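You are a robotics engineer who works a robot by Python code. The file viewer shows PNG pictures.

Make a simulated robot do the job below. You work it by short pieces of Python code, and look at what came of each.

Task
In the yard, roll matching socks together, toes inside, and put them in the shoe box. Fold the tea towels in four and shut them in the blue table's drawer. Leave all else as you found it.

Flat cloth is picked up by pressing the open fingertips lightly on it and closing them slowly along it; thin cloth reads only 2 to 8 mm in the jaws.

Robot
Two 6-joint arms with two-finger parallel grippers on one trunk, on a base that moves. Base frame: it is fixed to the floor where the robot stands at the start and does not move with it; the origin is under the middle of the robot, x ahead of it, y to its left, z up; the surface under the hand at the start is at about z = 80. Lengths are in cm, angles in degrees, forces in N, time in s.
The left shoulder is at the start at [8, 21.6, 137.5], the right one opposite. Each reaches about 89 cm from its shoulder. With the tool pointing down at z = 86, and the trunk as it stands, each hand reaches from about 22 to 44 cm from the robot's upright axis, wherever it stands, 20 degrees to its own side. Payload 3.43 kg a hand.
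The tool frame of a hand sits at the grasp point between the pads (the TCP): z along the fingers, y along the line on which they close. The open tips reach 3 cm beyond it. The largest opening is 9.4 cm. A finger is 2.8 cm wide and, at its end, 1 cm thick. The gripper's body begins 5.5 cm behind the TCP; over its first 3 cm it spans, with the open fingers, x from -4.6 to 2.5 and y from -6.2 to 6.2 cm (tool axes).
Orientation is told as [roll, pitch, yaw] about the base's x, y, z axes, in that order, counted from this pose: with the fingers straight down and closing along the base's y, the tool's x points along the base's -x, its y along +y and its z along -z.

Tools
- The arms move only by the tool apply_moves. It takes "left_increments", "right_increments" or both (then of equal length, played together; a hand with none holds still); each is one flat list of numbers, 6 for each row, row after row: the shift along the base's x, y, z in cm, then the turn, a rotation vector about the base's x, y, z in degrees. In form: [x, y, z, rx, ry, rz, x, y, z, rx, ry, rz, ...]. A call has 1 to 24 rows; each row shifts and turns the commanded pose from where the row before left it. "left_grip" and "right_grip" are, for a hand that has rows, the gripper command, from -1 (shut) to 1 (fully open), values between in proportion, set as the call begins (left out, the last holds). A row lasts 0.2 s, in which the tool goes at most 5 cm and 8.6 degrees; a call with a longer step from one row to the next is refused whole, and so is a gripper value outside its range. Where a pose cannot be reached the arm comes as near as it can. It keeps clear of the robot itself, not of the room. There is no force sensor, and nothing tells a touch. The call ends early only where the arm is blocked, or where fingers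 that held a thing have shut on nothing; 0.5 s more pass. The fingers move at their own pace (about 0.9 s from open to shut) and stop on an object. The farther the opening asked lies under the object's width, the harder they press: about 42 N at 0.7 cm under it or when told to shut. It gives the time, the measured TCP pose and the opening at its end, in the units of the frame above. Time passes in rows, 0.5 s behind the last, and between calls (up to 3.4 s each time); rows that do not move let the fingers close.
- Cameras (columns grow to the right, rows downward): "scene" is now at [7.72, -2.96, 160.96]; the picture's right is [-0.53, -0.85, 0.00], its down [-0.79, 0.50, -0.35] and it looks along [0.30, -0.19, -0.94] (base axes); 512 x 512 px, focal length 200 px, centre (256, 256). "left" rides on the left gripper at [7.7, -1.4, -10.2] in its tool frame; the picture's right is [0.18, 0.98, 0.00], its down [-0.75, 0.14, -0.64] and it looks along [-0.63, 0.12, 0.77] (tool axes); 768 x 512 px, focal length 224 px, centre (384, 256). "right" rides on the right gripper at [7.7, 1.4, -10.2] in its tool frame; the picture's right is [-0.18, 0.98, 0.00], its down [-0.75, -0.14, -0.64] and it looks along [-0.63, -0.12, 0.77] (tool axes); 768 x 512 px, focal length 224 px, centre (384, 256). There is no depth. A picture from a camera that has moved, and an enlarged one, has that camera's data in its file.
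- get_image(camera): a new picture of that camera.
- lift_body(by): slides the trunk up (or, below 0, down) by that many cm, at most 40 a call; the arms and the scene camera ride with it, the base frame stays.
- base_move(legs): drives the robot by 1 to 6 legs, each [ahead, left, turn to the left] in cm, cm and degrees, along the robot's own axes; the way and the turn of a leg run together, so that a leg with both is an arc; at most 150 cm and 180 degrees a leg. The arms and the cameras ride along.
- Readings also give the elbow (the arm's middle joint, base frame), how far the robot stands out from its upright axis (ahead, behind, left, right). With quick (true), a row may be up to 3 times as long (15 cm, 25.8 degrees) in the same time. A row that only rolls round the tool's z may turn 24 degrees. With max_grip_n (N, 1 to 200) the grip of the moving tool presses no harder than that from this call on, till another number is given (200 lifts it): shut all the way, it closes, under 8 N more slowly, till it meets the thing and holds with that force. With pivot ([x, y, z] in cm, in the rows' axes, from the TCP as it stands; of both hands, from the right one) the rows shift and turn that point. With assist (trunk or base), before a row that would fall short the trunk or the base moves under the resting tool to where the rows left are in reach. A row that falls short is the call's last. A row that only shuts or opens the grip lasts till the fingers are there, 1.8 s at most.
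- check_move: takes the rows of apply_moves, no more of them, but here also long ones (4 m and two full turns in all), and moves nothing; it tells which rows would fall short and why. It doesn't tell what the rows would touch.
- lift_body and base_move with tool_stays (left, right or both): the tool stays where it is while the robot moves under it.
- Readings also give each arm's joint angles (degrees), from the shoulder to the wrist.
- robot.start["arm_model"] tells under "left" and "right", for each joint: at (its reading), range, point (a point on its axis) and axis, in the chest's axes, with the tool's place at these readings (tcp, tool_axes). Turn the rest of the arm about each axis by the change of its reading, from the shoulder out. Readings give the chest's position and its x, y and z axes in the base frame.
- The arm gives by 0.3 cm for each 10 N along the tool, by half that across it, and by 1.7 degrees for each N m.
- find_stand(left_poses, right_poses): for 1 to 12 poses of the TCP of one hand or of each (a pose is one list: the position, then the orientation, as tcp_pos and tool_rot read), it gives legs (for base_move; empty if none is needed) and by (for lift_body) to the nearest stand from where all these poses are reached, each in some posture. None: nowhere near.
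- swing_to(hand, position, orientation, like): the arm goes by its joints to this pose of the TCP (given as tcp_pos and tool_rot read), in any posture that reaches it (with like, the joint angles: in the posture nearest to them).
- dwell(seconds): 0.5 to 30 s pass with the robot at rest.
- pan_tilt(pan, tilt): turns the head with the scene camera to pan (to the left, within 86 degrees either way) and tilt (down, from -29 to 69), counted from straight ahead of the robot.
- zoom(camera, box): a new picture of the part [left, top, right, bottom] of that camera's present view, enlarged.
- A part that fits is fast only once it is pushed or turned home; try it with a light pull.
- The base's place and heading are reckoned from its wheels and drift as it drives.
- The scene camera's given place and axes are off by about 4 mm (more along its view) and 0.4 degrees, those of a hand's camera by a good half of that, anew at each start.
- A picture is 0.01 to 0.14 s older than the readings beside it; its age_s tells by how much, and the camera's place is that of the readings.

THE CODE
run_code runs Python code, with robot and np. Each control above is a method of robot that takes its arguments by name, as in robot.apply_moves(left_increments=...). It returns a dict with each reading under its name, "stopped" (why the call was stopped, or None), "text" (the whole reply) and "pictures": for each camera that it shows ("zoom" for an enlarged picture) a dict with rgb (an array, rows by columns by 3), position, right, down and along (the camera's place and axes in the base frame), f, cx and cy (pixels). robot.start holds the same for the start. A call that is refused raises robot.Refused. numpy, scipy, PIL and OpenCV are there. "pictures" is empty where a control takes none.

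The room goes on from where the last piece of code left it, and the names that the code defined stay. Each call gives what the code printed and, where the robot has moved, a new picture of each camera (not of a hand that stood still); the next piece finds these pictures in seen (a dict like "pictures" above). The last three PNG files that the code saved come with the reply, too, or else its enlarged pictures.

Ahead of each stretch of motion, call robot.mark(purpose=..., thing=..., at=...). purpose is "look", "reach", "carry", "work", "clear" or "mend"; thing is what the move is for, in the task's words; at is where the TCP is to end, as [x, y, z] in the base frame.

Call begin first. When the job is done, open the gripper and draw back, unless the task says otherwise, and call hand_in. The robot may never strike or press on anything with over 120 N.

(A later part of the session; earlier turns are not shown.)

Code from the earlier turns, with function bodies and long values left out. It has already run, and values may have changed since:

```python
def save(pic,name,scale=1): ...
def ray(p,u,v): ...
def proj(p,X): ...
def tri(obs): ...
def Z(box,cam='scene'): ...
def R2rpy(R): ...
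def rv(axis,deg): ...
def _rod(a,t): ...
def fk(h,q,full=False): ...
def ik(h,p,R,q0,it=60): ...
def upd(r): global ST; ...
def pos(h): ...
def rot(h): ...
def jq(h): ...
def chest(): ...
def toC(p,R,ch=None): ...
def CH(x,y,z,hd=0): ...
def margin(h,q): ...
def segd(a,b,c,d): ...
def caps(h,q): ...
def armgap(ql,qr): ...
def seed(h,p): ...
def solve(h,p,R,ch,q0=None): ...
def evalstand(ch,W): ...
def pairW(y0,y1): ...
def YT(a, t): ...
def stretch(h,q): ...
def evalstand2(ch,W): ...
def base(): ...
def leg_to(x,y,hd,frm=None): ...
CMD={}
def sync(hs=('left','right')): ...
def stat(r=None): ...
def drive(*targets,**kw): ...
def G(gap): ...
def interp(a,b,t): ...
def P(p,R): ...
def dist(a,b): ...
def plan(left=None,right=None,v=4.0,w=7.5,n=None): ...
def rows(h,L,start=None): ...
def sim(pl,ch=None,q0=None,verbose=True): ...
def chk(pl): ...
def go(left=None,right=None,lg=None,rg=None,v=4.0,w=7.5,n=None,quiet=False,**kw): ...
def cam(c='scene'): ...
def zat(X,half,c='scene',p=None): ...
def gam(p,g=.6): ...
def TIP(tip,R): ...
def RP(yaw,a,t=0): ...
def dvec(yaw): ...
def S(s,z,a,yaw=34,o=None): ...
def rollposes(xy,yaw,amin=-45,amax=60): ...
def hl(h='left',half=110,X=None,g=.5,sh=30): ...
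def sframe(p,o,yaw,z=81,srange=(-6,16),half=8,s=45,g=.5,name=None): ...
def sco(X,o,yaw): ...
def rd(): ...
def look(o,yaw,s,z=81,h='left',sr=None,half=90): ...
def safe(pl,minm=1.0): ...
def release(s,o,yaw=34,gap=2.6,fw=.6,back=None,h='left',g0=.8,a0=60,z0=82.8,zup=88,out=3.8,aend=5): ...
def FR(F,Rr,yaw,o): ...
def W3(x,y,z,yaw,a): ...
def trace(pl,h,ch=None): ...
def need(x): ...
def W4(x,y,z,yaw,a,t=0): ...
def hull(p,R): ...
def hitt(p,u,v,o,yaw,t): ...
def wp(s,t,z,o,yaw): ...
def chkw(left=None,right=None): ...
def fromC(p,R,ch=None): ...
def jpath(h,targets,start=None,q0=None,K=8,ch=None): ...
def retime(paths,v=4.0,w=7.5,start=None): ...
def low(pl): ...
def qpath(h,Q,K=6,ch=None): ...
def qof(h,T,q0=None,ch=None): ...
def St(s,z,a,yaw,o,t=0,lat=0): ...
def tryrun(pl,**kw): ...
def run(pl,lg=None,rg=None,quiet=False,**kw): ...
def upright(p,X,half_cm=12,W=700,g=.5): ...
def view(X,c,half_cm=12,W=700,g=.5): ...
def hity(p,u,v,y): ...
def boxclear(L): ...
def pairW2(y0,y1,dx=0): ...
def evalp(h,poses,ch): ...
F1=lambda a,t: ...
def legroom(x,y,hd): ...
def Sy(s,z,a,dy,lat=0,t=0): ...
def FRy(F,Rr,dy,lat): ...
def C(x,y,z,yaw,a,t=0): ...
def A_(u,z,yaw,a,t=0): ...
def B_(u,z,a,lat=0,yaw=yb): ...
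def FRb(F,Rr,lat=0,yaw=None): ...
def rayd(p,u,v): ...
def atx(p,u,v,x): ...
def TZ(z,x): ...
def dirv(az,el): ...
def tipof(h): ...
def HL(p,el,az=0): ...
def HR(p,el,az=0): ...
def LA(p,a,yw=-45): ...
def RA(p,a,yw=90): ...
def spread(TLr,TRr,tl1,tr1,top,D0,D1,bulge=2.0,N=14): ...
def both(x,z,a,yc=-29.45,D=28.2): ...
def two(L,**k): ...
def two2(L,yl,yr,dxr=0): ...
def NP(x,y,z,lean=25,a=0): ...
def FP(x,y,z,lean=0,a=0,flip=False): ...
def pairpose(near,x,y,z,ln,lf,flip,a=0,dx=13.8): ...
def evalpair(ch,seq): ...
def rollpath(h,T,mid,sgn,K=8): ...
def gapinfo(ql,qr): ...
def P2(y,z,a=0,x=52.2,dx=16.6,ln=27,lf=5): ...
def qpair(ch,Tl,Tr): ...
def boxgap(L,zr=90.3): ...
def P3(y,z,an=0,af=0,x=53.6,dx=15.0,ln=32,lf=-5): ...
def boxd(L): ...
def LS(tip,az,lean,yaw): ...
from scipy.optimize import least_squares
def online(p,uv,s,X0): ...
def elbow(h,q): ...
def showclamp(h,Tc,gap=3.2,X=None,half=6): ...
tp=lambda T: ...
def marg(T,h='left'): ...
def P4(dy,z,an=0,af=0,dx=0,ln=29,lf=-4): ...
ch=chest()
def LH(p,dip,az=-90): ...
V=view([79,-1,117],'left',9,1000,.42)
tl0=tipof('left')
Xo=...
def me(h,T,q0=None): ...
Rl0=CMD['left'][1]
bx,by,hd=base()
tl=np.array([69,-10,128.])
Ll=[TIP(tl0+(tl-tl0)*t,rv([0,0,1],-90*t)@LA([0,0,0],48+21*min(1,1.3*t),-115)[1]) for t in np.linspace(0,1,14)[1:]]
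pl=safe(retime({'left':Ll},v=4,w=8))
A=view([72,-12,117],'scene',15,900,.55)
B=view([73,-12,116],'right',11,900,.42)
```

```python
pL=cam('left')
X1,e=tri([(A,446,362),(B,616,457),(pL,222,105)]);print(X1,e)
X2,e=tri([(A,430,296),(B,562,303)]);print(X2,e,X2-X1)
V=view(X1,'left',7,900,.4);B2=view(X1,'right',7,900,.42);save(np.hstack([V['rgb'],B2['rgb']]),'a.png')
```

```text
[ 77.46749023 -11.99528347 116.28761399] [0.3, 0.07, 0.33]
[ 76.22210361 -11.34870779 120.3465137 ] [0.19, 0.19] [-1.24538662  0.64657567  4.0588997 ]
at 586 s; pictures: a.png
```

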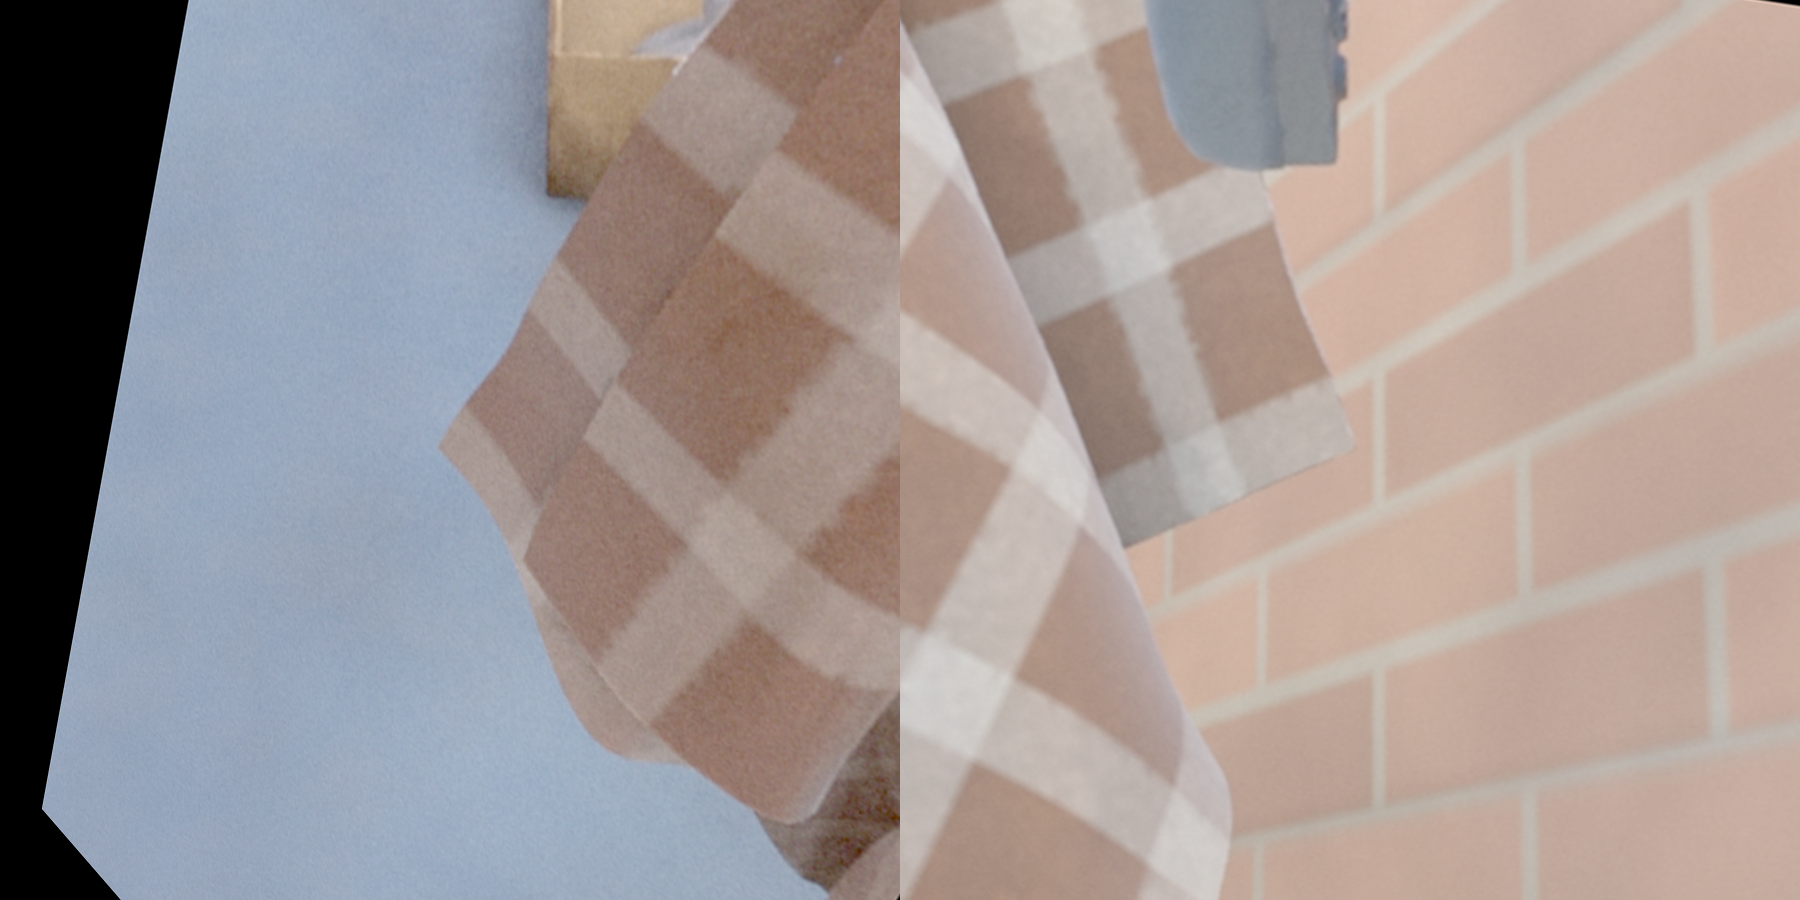

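```python
X1,e=tri([(V,440,447),(B2,456,447)]);print(X1,e)
X3,e=tri([(V,520,555),(B2,315,508)]);print(X3,e,X3-X1)
print(online(B2,[(315,508),(228,546)],[2.6,4.3],X1),[least_squares(lambda a:np.array(proj(B2,X1+dirv(*a)*2.6))-[315,508],[az,-20]).x.round() for az in(110,190)])
X4,e=tri([(V,545,285),(B2,366,200)]);print(X4,e,X4-X1)
for az in(100,110,120):
    print(az,me('right',TIP(X1+2.5*dirv(az,-20)+[0,0,1.3],YT(az,72))))
```

```text
[ 77.606461   -11.96669573 116.36854501] [0.02, 0.02]
[ 76.11126255 -10.42018435 115.61481587] [0.23, 0.23] [-1.49519845  1.54651138 -0.75372914]
[(array([128., -16.]), 1), (array([128., -16.]), 1)] [array([129., -16.]), array([175., -27.])]
[ 76.16334541 -11.71277196 120.33293636] [0.05, 0.05] [-1.44311559  0.25392377  3.96439135]
100 (0.0, array([  -3.,   51.,   53.,   74., -101.,  -78.]))
110 (0.0, array([  -3.,   62.,   32.,   72., -107.,  -91.]))
120 (2.3, array([  -4.,   73.,   10.,   67., -111., -106.]))
at 586 s; pictures: none, as the robot has not moved
```

```python
zd=dirv(107,-14);sd=X4-X1;sd-=zd*(sd@zd);sd/=np.linalg.norm(sd);Rc=TZ(zd,-sd);print(Rc[:,1])
Tc=TIP(X1+2.15*zd+1.35*sd+0.45*Rc[:,1],Rc);Tp=(Tc[0]-5.0*zd,Rc);print(me('right',Tc))
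L,q=jpath('right',[Tp],K=10);pl=safe(retime({'right':L},v=3.3,w=7));sim(pl);print([tuple(int(v) for v in tp(b).round()) for b in pl['right']])
robot.mark(purpose='mend',thing='brown tea towel, take a top corner',at=[float(v) for v in Tc[0]])
run(pl,rg=3.2)
A,B=showclamp('right',Tc,3.2)
```

```text
[-0.88733804 -0.34966211 -0.30061206]
(0.0, array([  -3.,   55.,   43.,   78., -106., -104.]))
sim rows 8 {'right': 'err 0.0 margin 6 step 9 q [   2   60   35   77 -109 -108]'} armgap 10.8
[(72, -29, 113), (74, -28, 113), (76, -26, 113), (77, -24, 113), (78, -21, 114), (78, -19, 115), (78, -17, 117), (78, -15, 118)]
t=588.5 base [10.69, -13.1, -0.2] chestz 139.5
 l [68.97, -7.17, 129.03] [67.0, 23.3, 170.4] gap 0.26 q [4, 41, 98, 79, -108, -158]
 r [78.39, -17.42, 118.89] [-52.0, -67.2, 161.3] gap 3.17 q [2, 60, 35, 77, -109, -108]
at 590 s; pictures: scene, right, a.png
```

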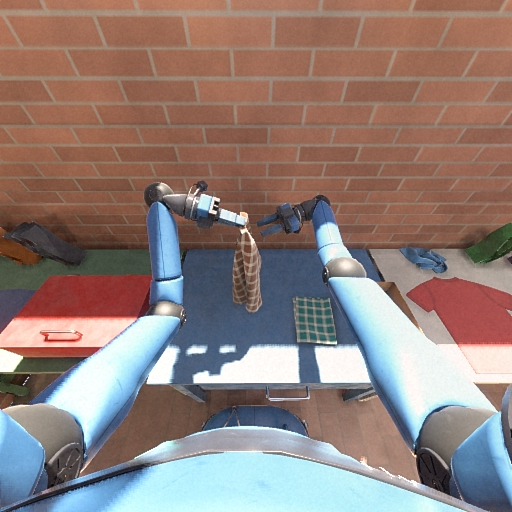

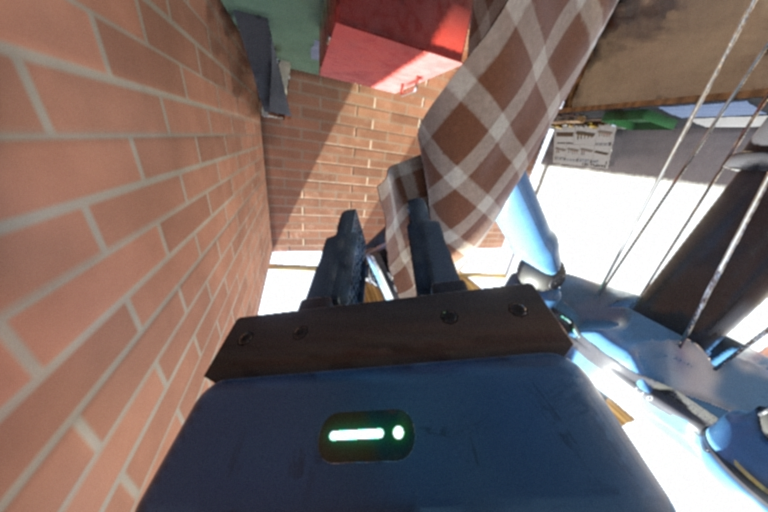

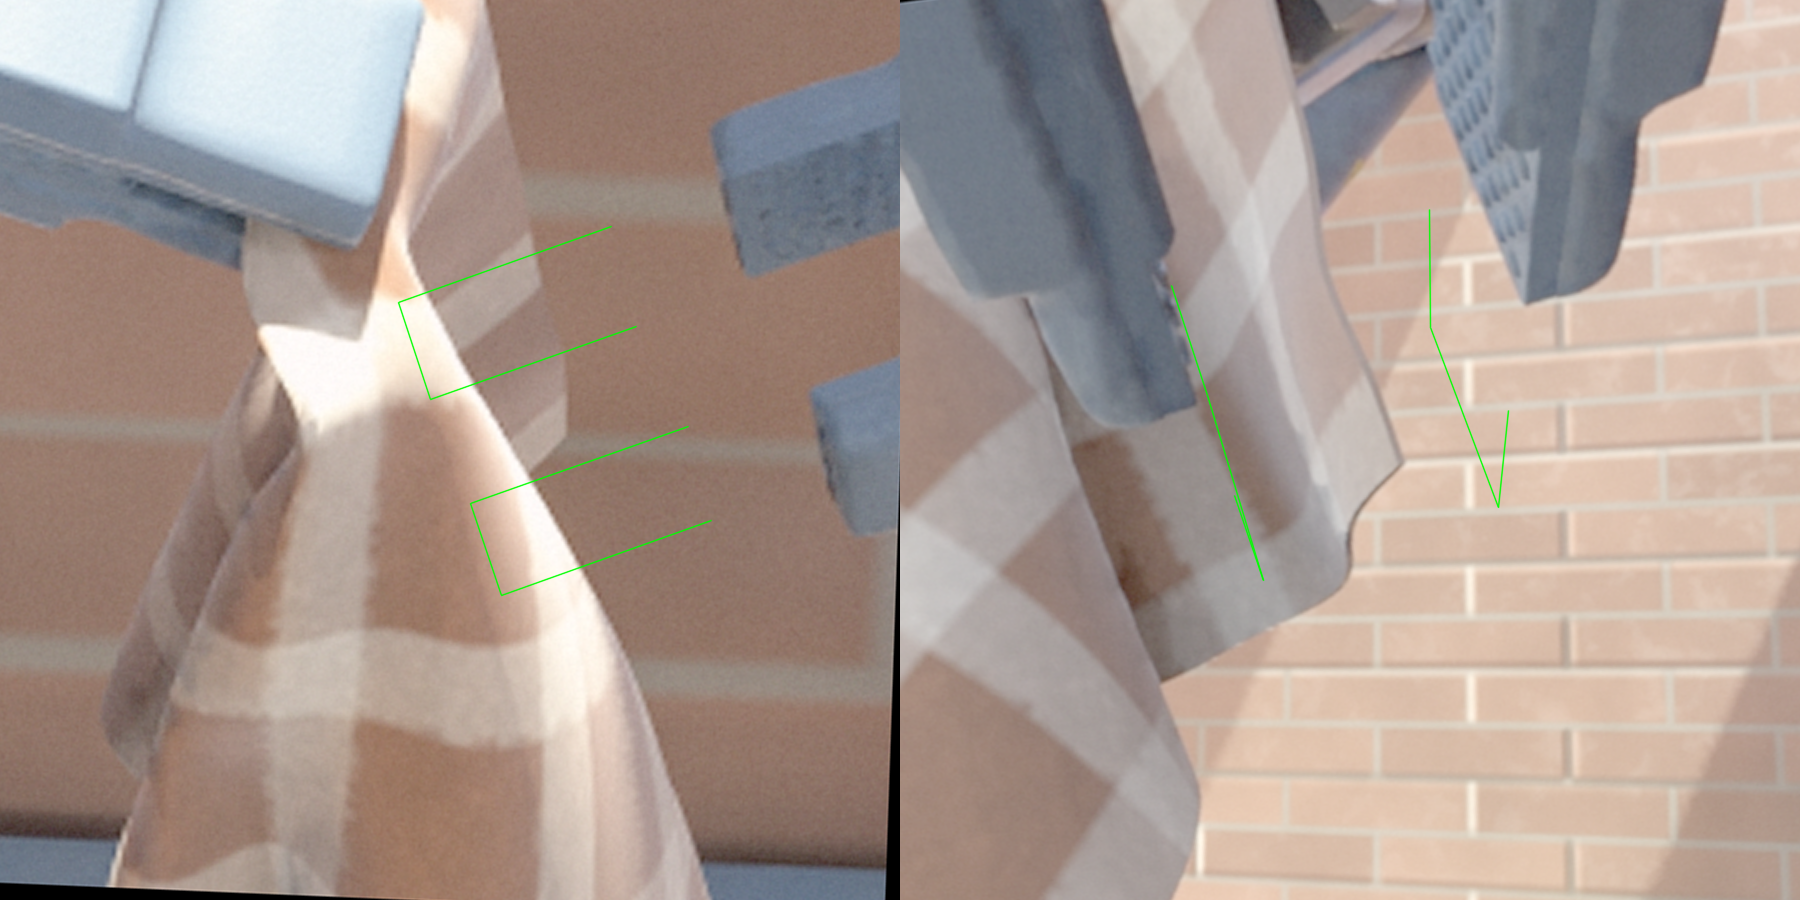

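```python
D1,e=tri([(A,567,437),(B,505,462)]);print(D1,e,'in tool',Tc[1].T@(D1-Tc[0]-3*zd))
Tc=(Tc[0]+0.15*zd,Rc)
go(right=[Tc],v=2.0,quiet=True)
go(right=[Tc],rg=0)
a=view(X1+[0,0,1],'left',5,900,.4);b=view(X1+[0,0,1],'right',5,900,.42);save(np.hstack([a['rgb'],b['rgb']]),'a.png')
```

```text
[ 77.2781149  -11.4684827  116.40615045] [0.14, 0.14] in tool [ 1.13148164 -0.34415688 -1.60365897]
t=592.6 base [10.69, -13.11, -0.2] chestz 139.5
 l [68.98, -7.18, 129.03] [67.0, 23.3, 170.4] gap 0.26 q [4, 41, 98, 79, -108, -158]
 r [76.89, -12.66, 117.73] [-52.0, -67.3, 161.1] gap 0.22 q [-3, 55, 43, 78, -106, -104]
at 593 s; pictures: scene, right, a.png
```

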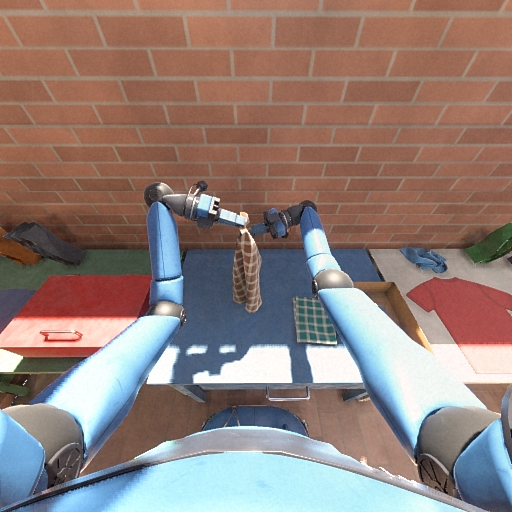

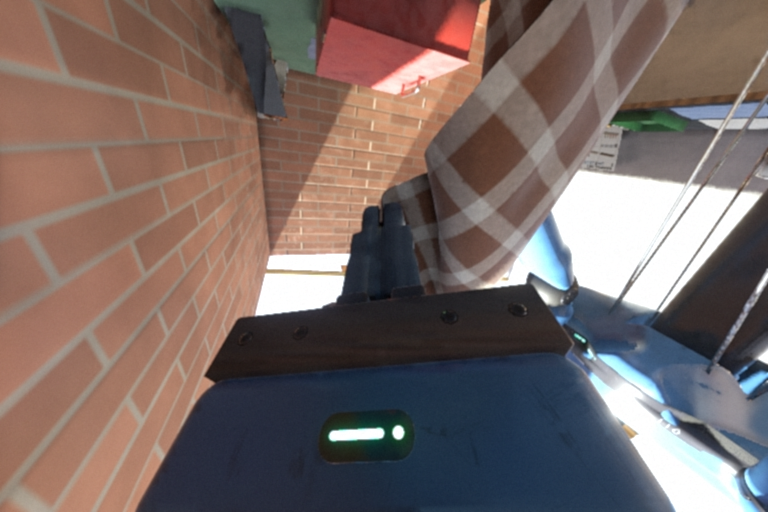

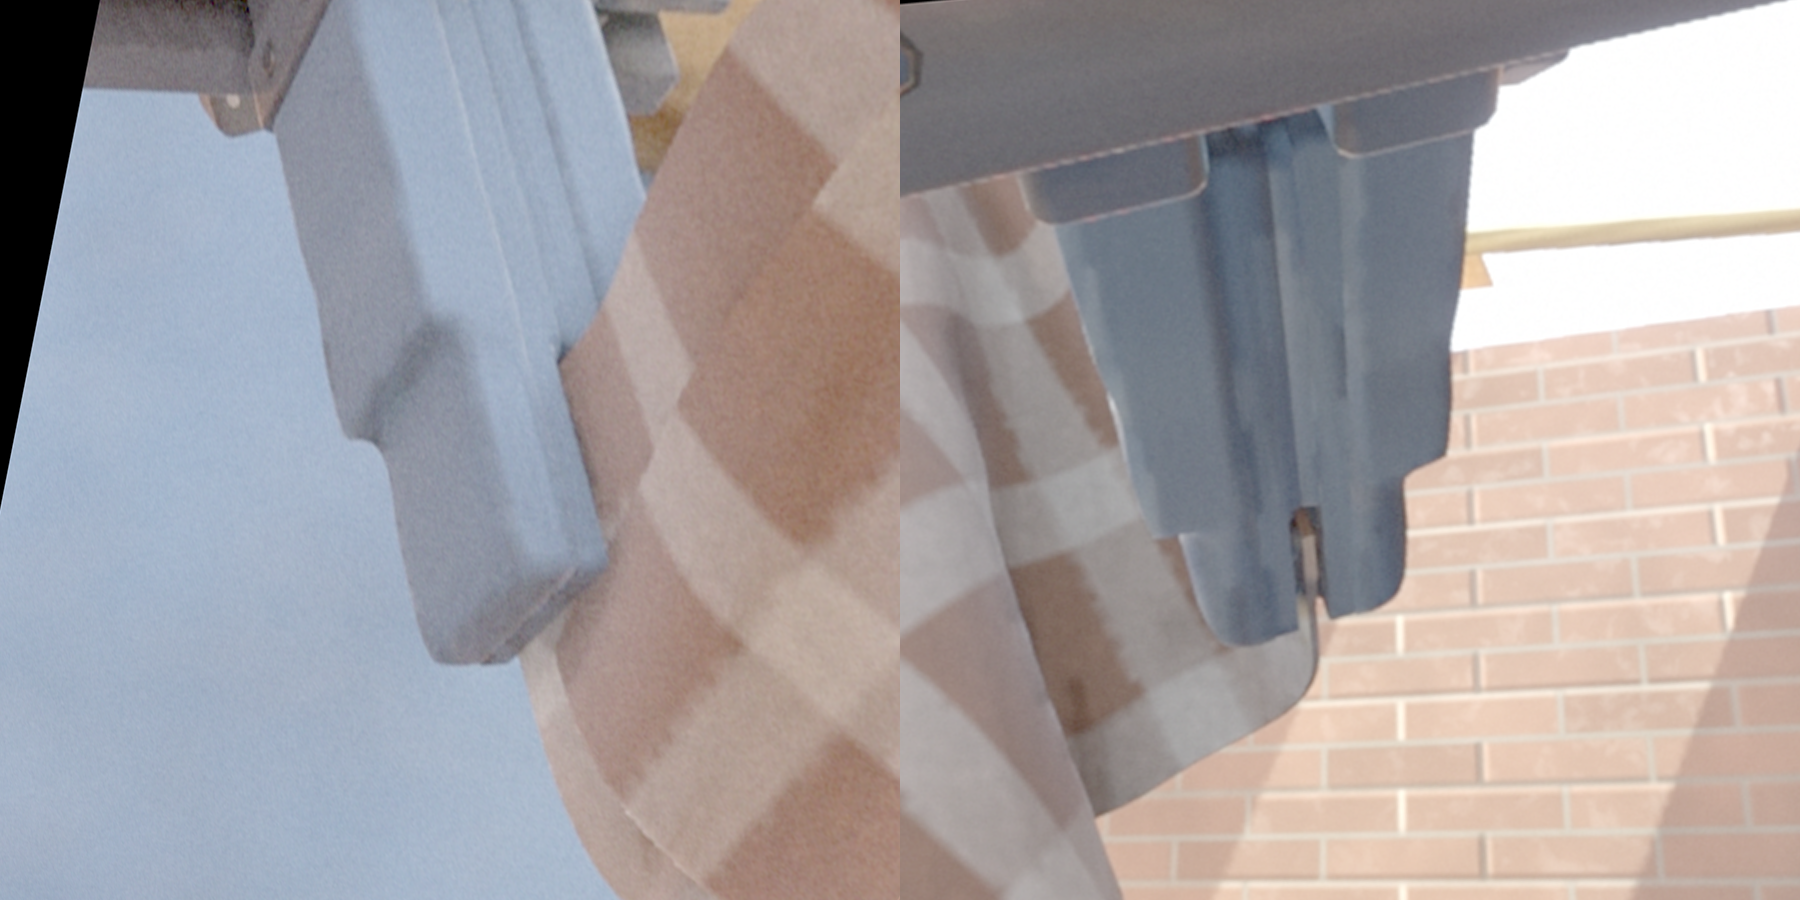

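```python
TR1=TIP([73,-21,137],rv([0,0,1],76)@RA([0,0,0],74,80)[1])
WR=[TIP([77.5,-14.5,123],interp(CMD['right'],TR1,.35)[1]),TIP([75,-17,133],interp(CMD['right'],TR1,.8)[1])]
Lr,qr=jpath('right',WR,K=5);pl=safe(retime({'right':Lr},v=3,w=8));sim(pl)
print([round(float(np.linalg.norm(tp(b)-tipof('left'))),1) for b in pl['right']],me('right',TR1,qr[-1]))
robot.mark(purpose='mend',thing='brown tea towel, hang it from its corner',at=[float(v) for v in TR1[0]])
run(pl)
TWl=TIP([61,-1,111],YT(-48,84))
Ll,ql=jpath('left',[(CMD['left'][0]-4*CMD['left'][1][:,2],CMD['left'][1]),TWl],K=8);print([q.round() for q in ql])
pll=[CMD['left']]*2+retime({'left':Ll},v=3.5,w=8.4)['left']
pr=[CMD['right']]*3+plan(right=[TR1],v=1.5,w=4)['right'];pr+= [pr[-1]]*(len(pll)-len(pr))
pl=safe({'left':pll,'right':pr});sim(pl)
run(pl,lg=3.0);robot.dwell(seconds=2.0)
A=view([71,-19,112],'scene',22,900,.55);B=view([71,-19,111],'left',15,900,.42)
save(np.hstack([A['rgb'],B['rgb']]),'a.png')
```

```text
sim rows 7 {'right': 'err 0.0 margin 9 step 7 q [   5   49   91   76 -102 -109]'} armgap 7.1
[12.1, 11.3, 10.8, 10.1, 9.8, 9.9, 10.5] (0.0, array([  10.,   49.,  100.,   78., -101., -112.]))
t=595.0 base [10.68, -13.11, -0.2] chestz 139.5
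 l [68.99, -7.18, 129.04] [67.0, 23.3, 170.4] gap 0.26 q [4, 41, 98, 79, -108, -158]
 r [74.54, -19.89, 133.95] [-70.6, -21.3, 164.6] gap 0.22 q [5, 49, 91, 76, -102, -109]
[array([   8.,   43.,   98.,   82., -111., -157.]), array([ 16., -10., 126.,  73., -70., -60.])]
sim rows 19 {'left': 'err 0.0 margin 4 step 6 q [ 16 -10 126  73 -70 -60]', 'right': 'err 0.0 margin 13 step 2 q [  10   49  100   78 -101 -112]'} armgap 7.7
t=600.3 base [10.68, -13.11, -0.2] chestz 139.5
 l [58.96, 1.27, 111.21] [-0.8, -84.1, -47.3] gap 2.97 q [17, -10, 126, 73, -70, -60]
 r [72.31, -23.84, 137.86] [-73.7, -9.4, 163.2] gap 0.22 q [10, 49, 100, 78, -102, -112]
at 603 s; pictures: scene, right, left, a.png
```

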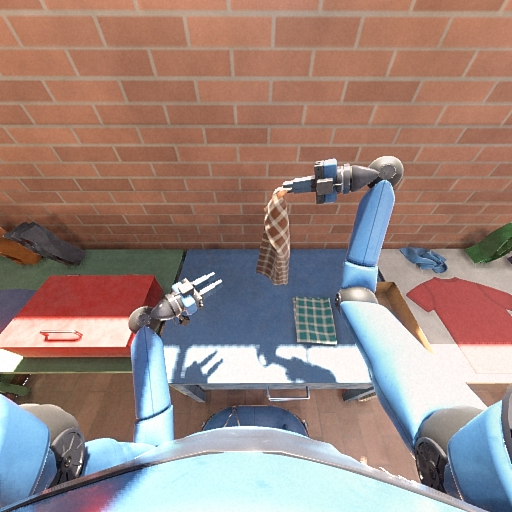

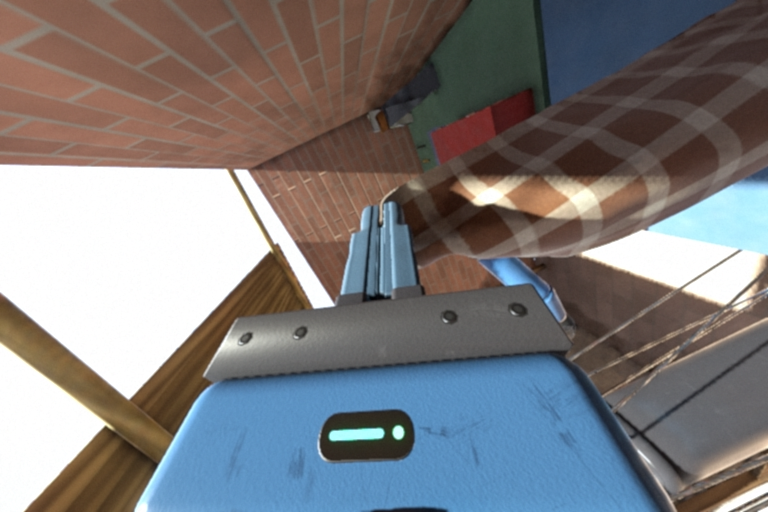

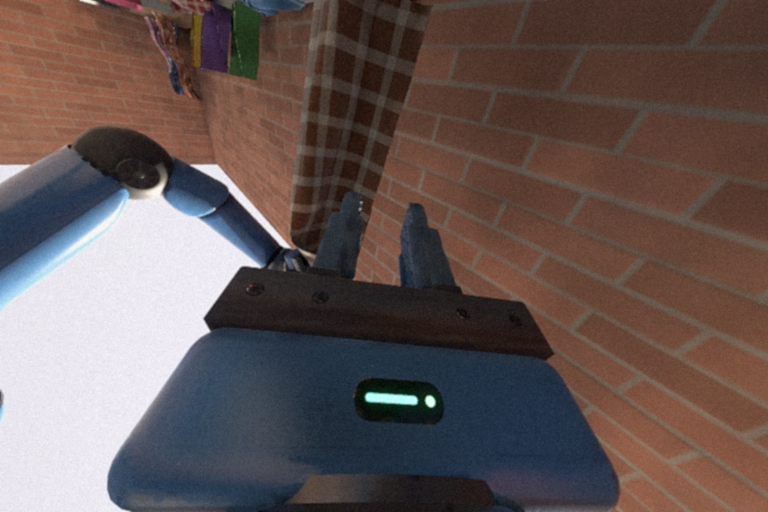

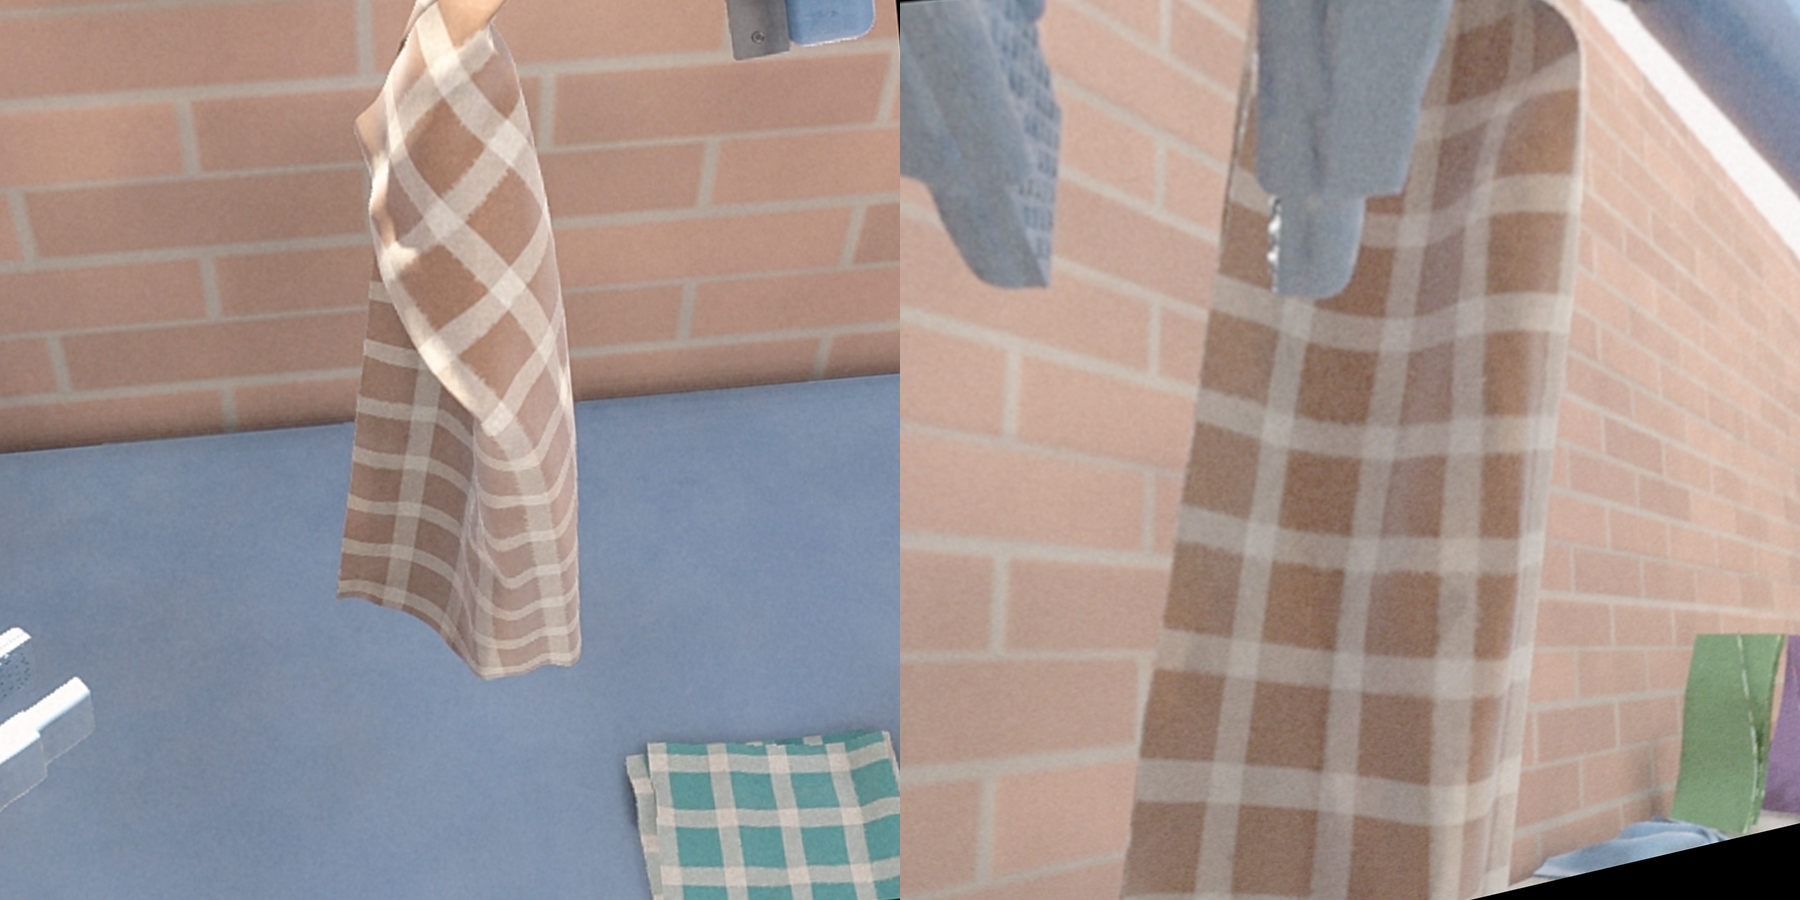

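```python
save(view(tipof('right')+[-1,0,-3],'scene',8,900,.55),'a.png')
z=Z([340,130,520,280],'right');save(gam(z,.5),'b.png',1.4)
save(view([72,-19,126],'left',13,900,.4),'c.png')
```

```text
at 603 s; pictures: a.png, b.png, c.png
```

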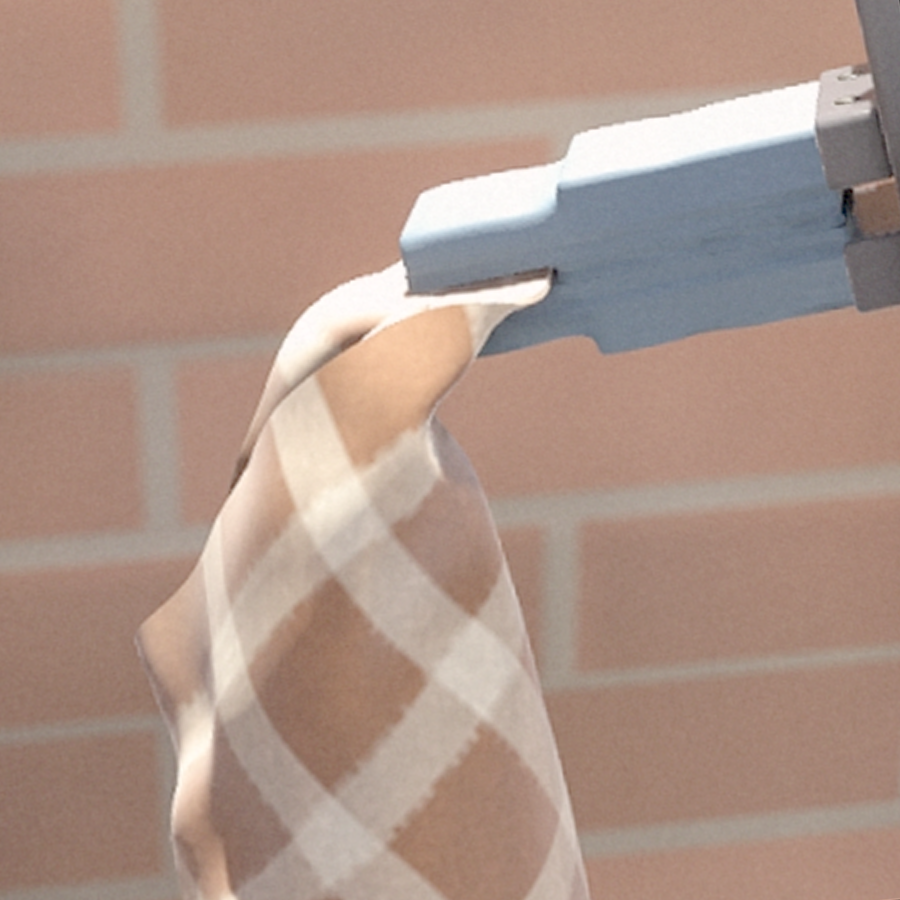

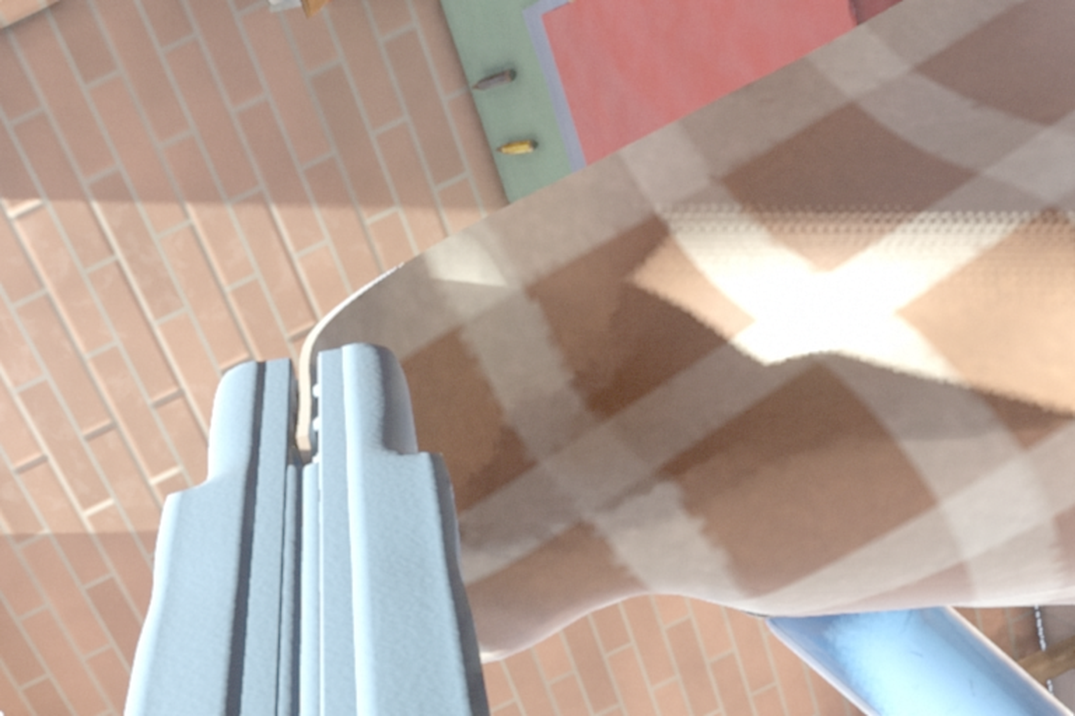

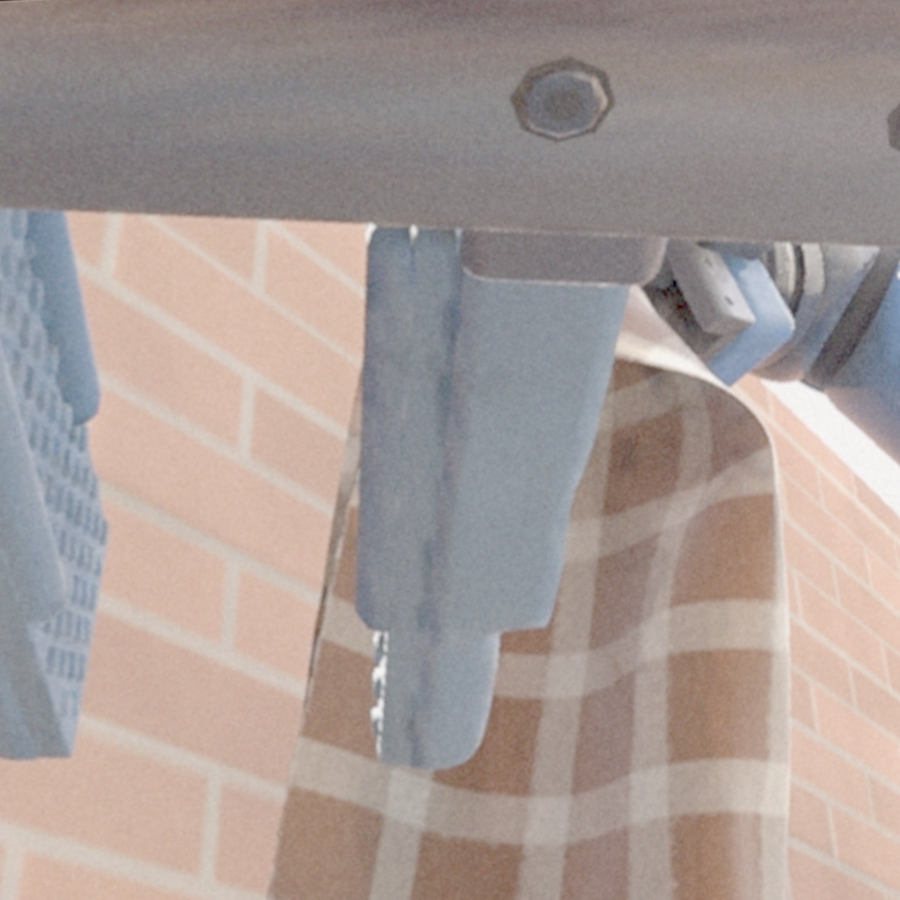

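```python
rows_=[[0,0,9,0,0,0],[0,0,0,0,0,0],[0,3,-13.5,0,0,0],[0,-5,13.5,0,0,0],[0,5,-13.5,0,0,0],[0,-3,4.5,0,0,0],[0,0,0,0,0,0]]
flat=[float(v) for r_ in rows_ for v in r_]
print(robot.check_move(right_increments=flat)['text'][:200])
robot.mark(purpose='mend',thing='brown tea towel, shake it loose',at=[float(v) for v in CMD['right'][0]])
r=upd(robot.apply_moves(right_increments=flat,quick=True));stat(r)
robot.dwell(seconds=2.0)
A=view([71,-19,112],'scene',22,900,.55);B=view([71,-19,111],'left',15,900,.42)
save(np.hstack([A['rgb'],B['rgb']]),'a.png')
```

```text
every row is in reach
t=605.6 base [10.68, -13.11, -0.2] chestz 139.5
 l [58.94, 1.23, 111.28] [-0.1, -84.1, -48.1] gap 2.97 q [17, -10, 126, 73, -70, -60]
 r [72.2, -24.03, 137.86] [-73.9, -9.6, 163.2] gap 0.22 q [10, 48, 100, 78, -102, -112]
at 610 s; pictures: scene, a.png
```

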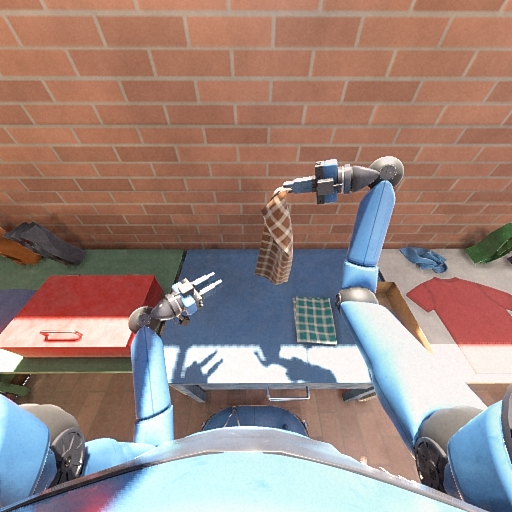

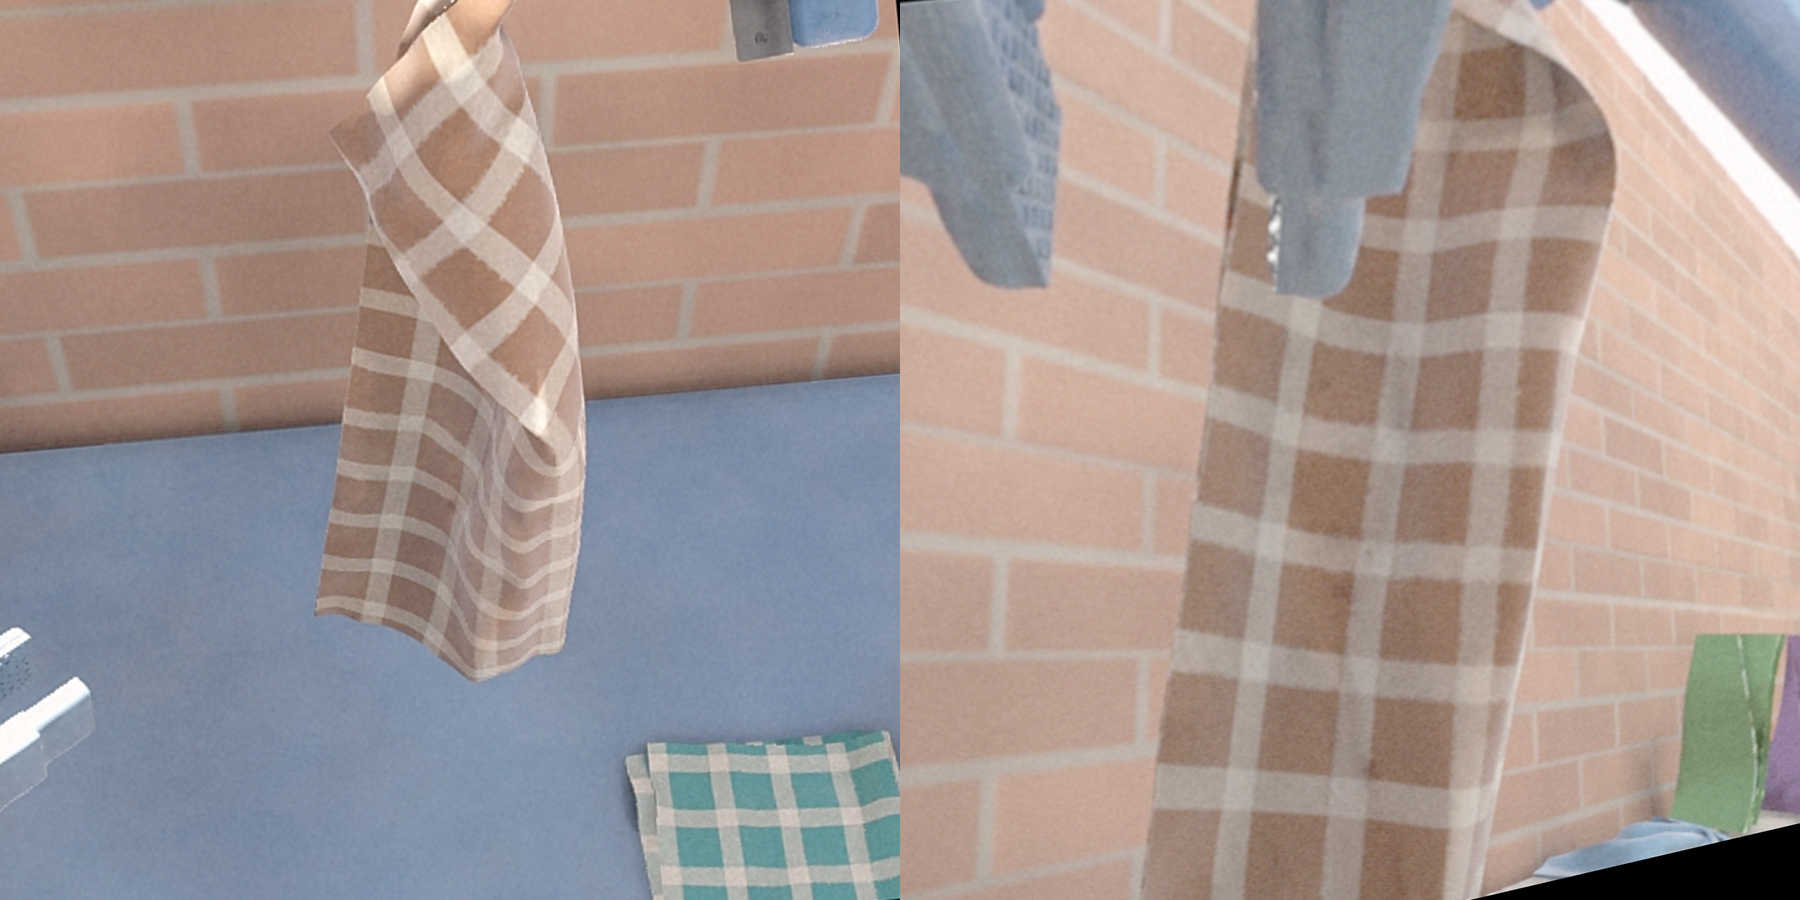

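```python
save(view(tipof('right')+[-3,1,-7],'scene',11,1100,.55),'a.png')
z=Z([380,0,768,290],'right');save(gam(z,.5),'b.png',1.5)
```

```text
at 610 s; pictures: a.png, b.png
```

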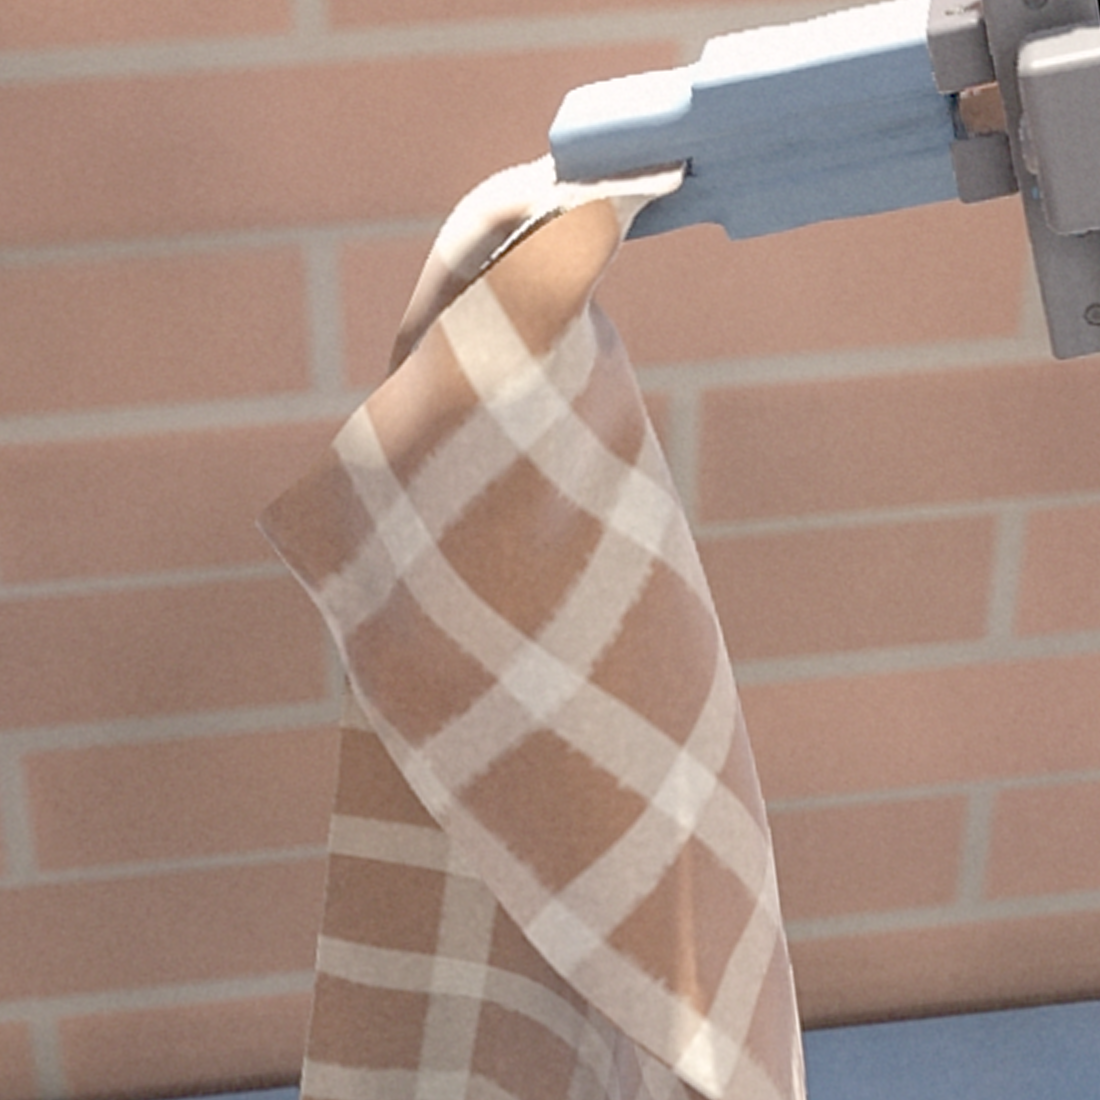

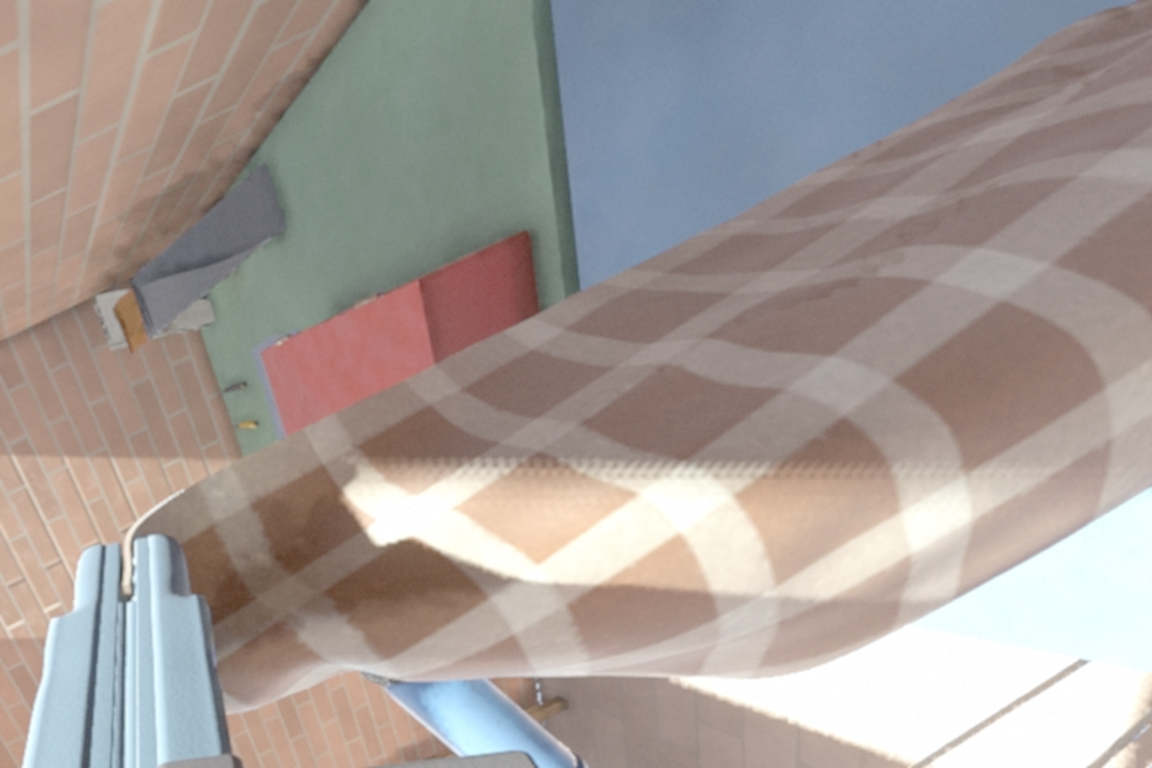

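```python
TR2=TIP([77,-21,131],CMD['right'][1]);TL2=TIP([63,-4,121],YT(-50,96));print(me('left',TL2),me('right',TR2))
pl=safe(plan([TL2],[TR2],v=2.5,w=5))
robot.mark(purpose='mend',thing='brown tea towel, free the nipped corner',at=[72,-16,123])
run(pl);robot.dwell(seconds=1.0)
A=view([75,-19,124],'scene',11,900,.55);B=view([75,-19,124],'left',11,900,.42)
save(np.hstack([A['rgb'],B['rgb']]),'a.png')
save(view(tipof('right'),'left',4,800,.45),'b.png')
```

```text
(0.0, array([ 10.,  -4., 129.,  77., -63., -53.])) (0.0, array([   9.,   46.,   90.,   75.,  -98., -124.]))
t=612.1 base [10.69, -13.11, -0.2] chestz 139.5
 l [60.99, -1.71, 120.63] [-179.2, -84.0, 129.1] gap 2.97 q [10, -4, 129, 77, -63, -53]
 r [76.26, -23.86, 131.88] [-73.9, -9.6, 163.2] gap 0.22 q [9, 46, 90, 76, -98, -124]
at 613 s; pictures: scene, right, left, a.png, b.png
```

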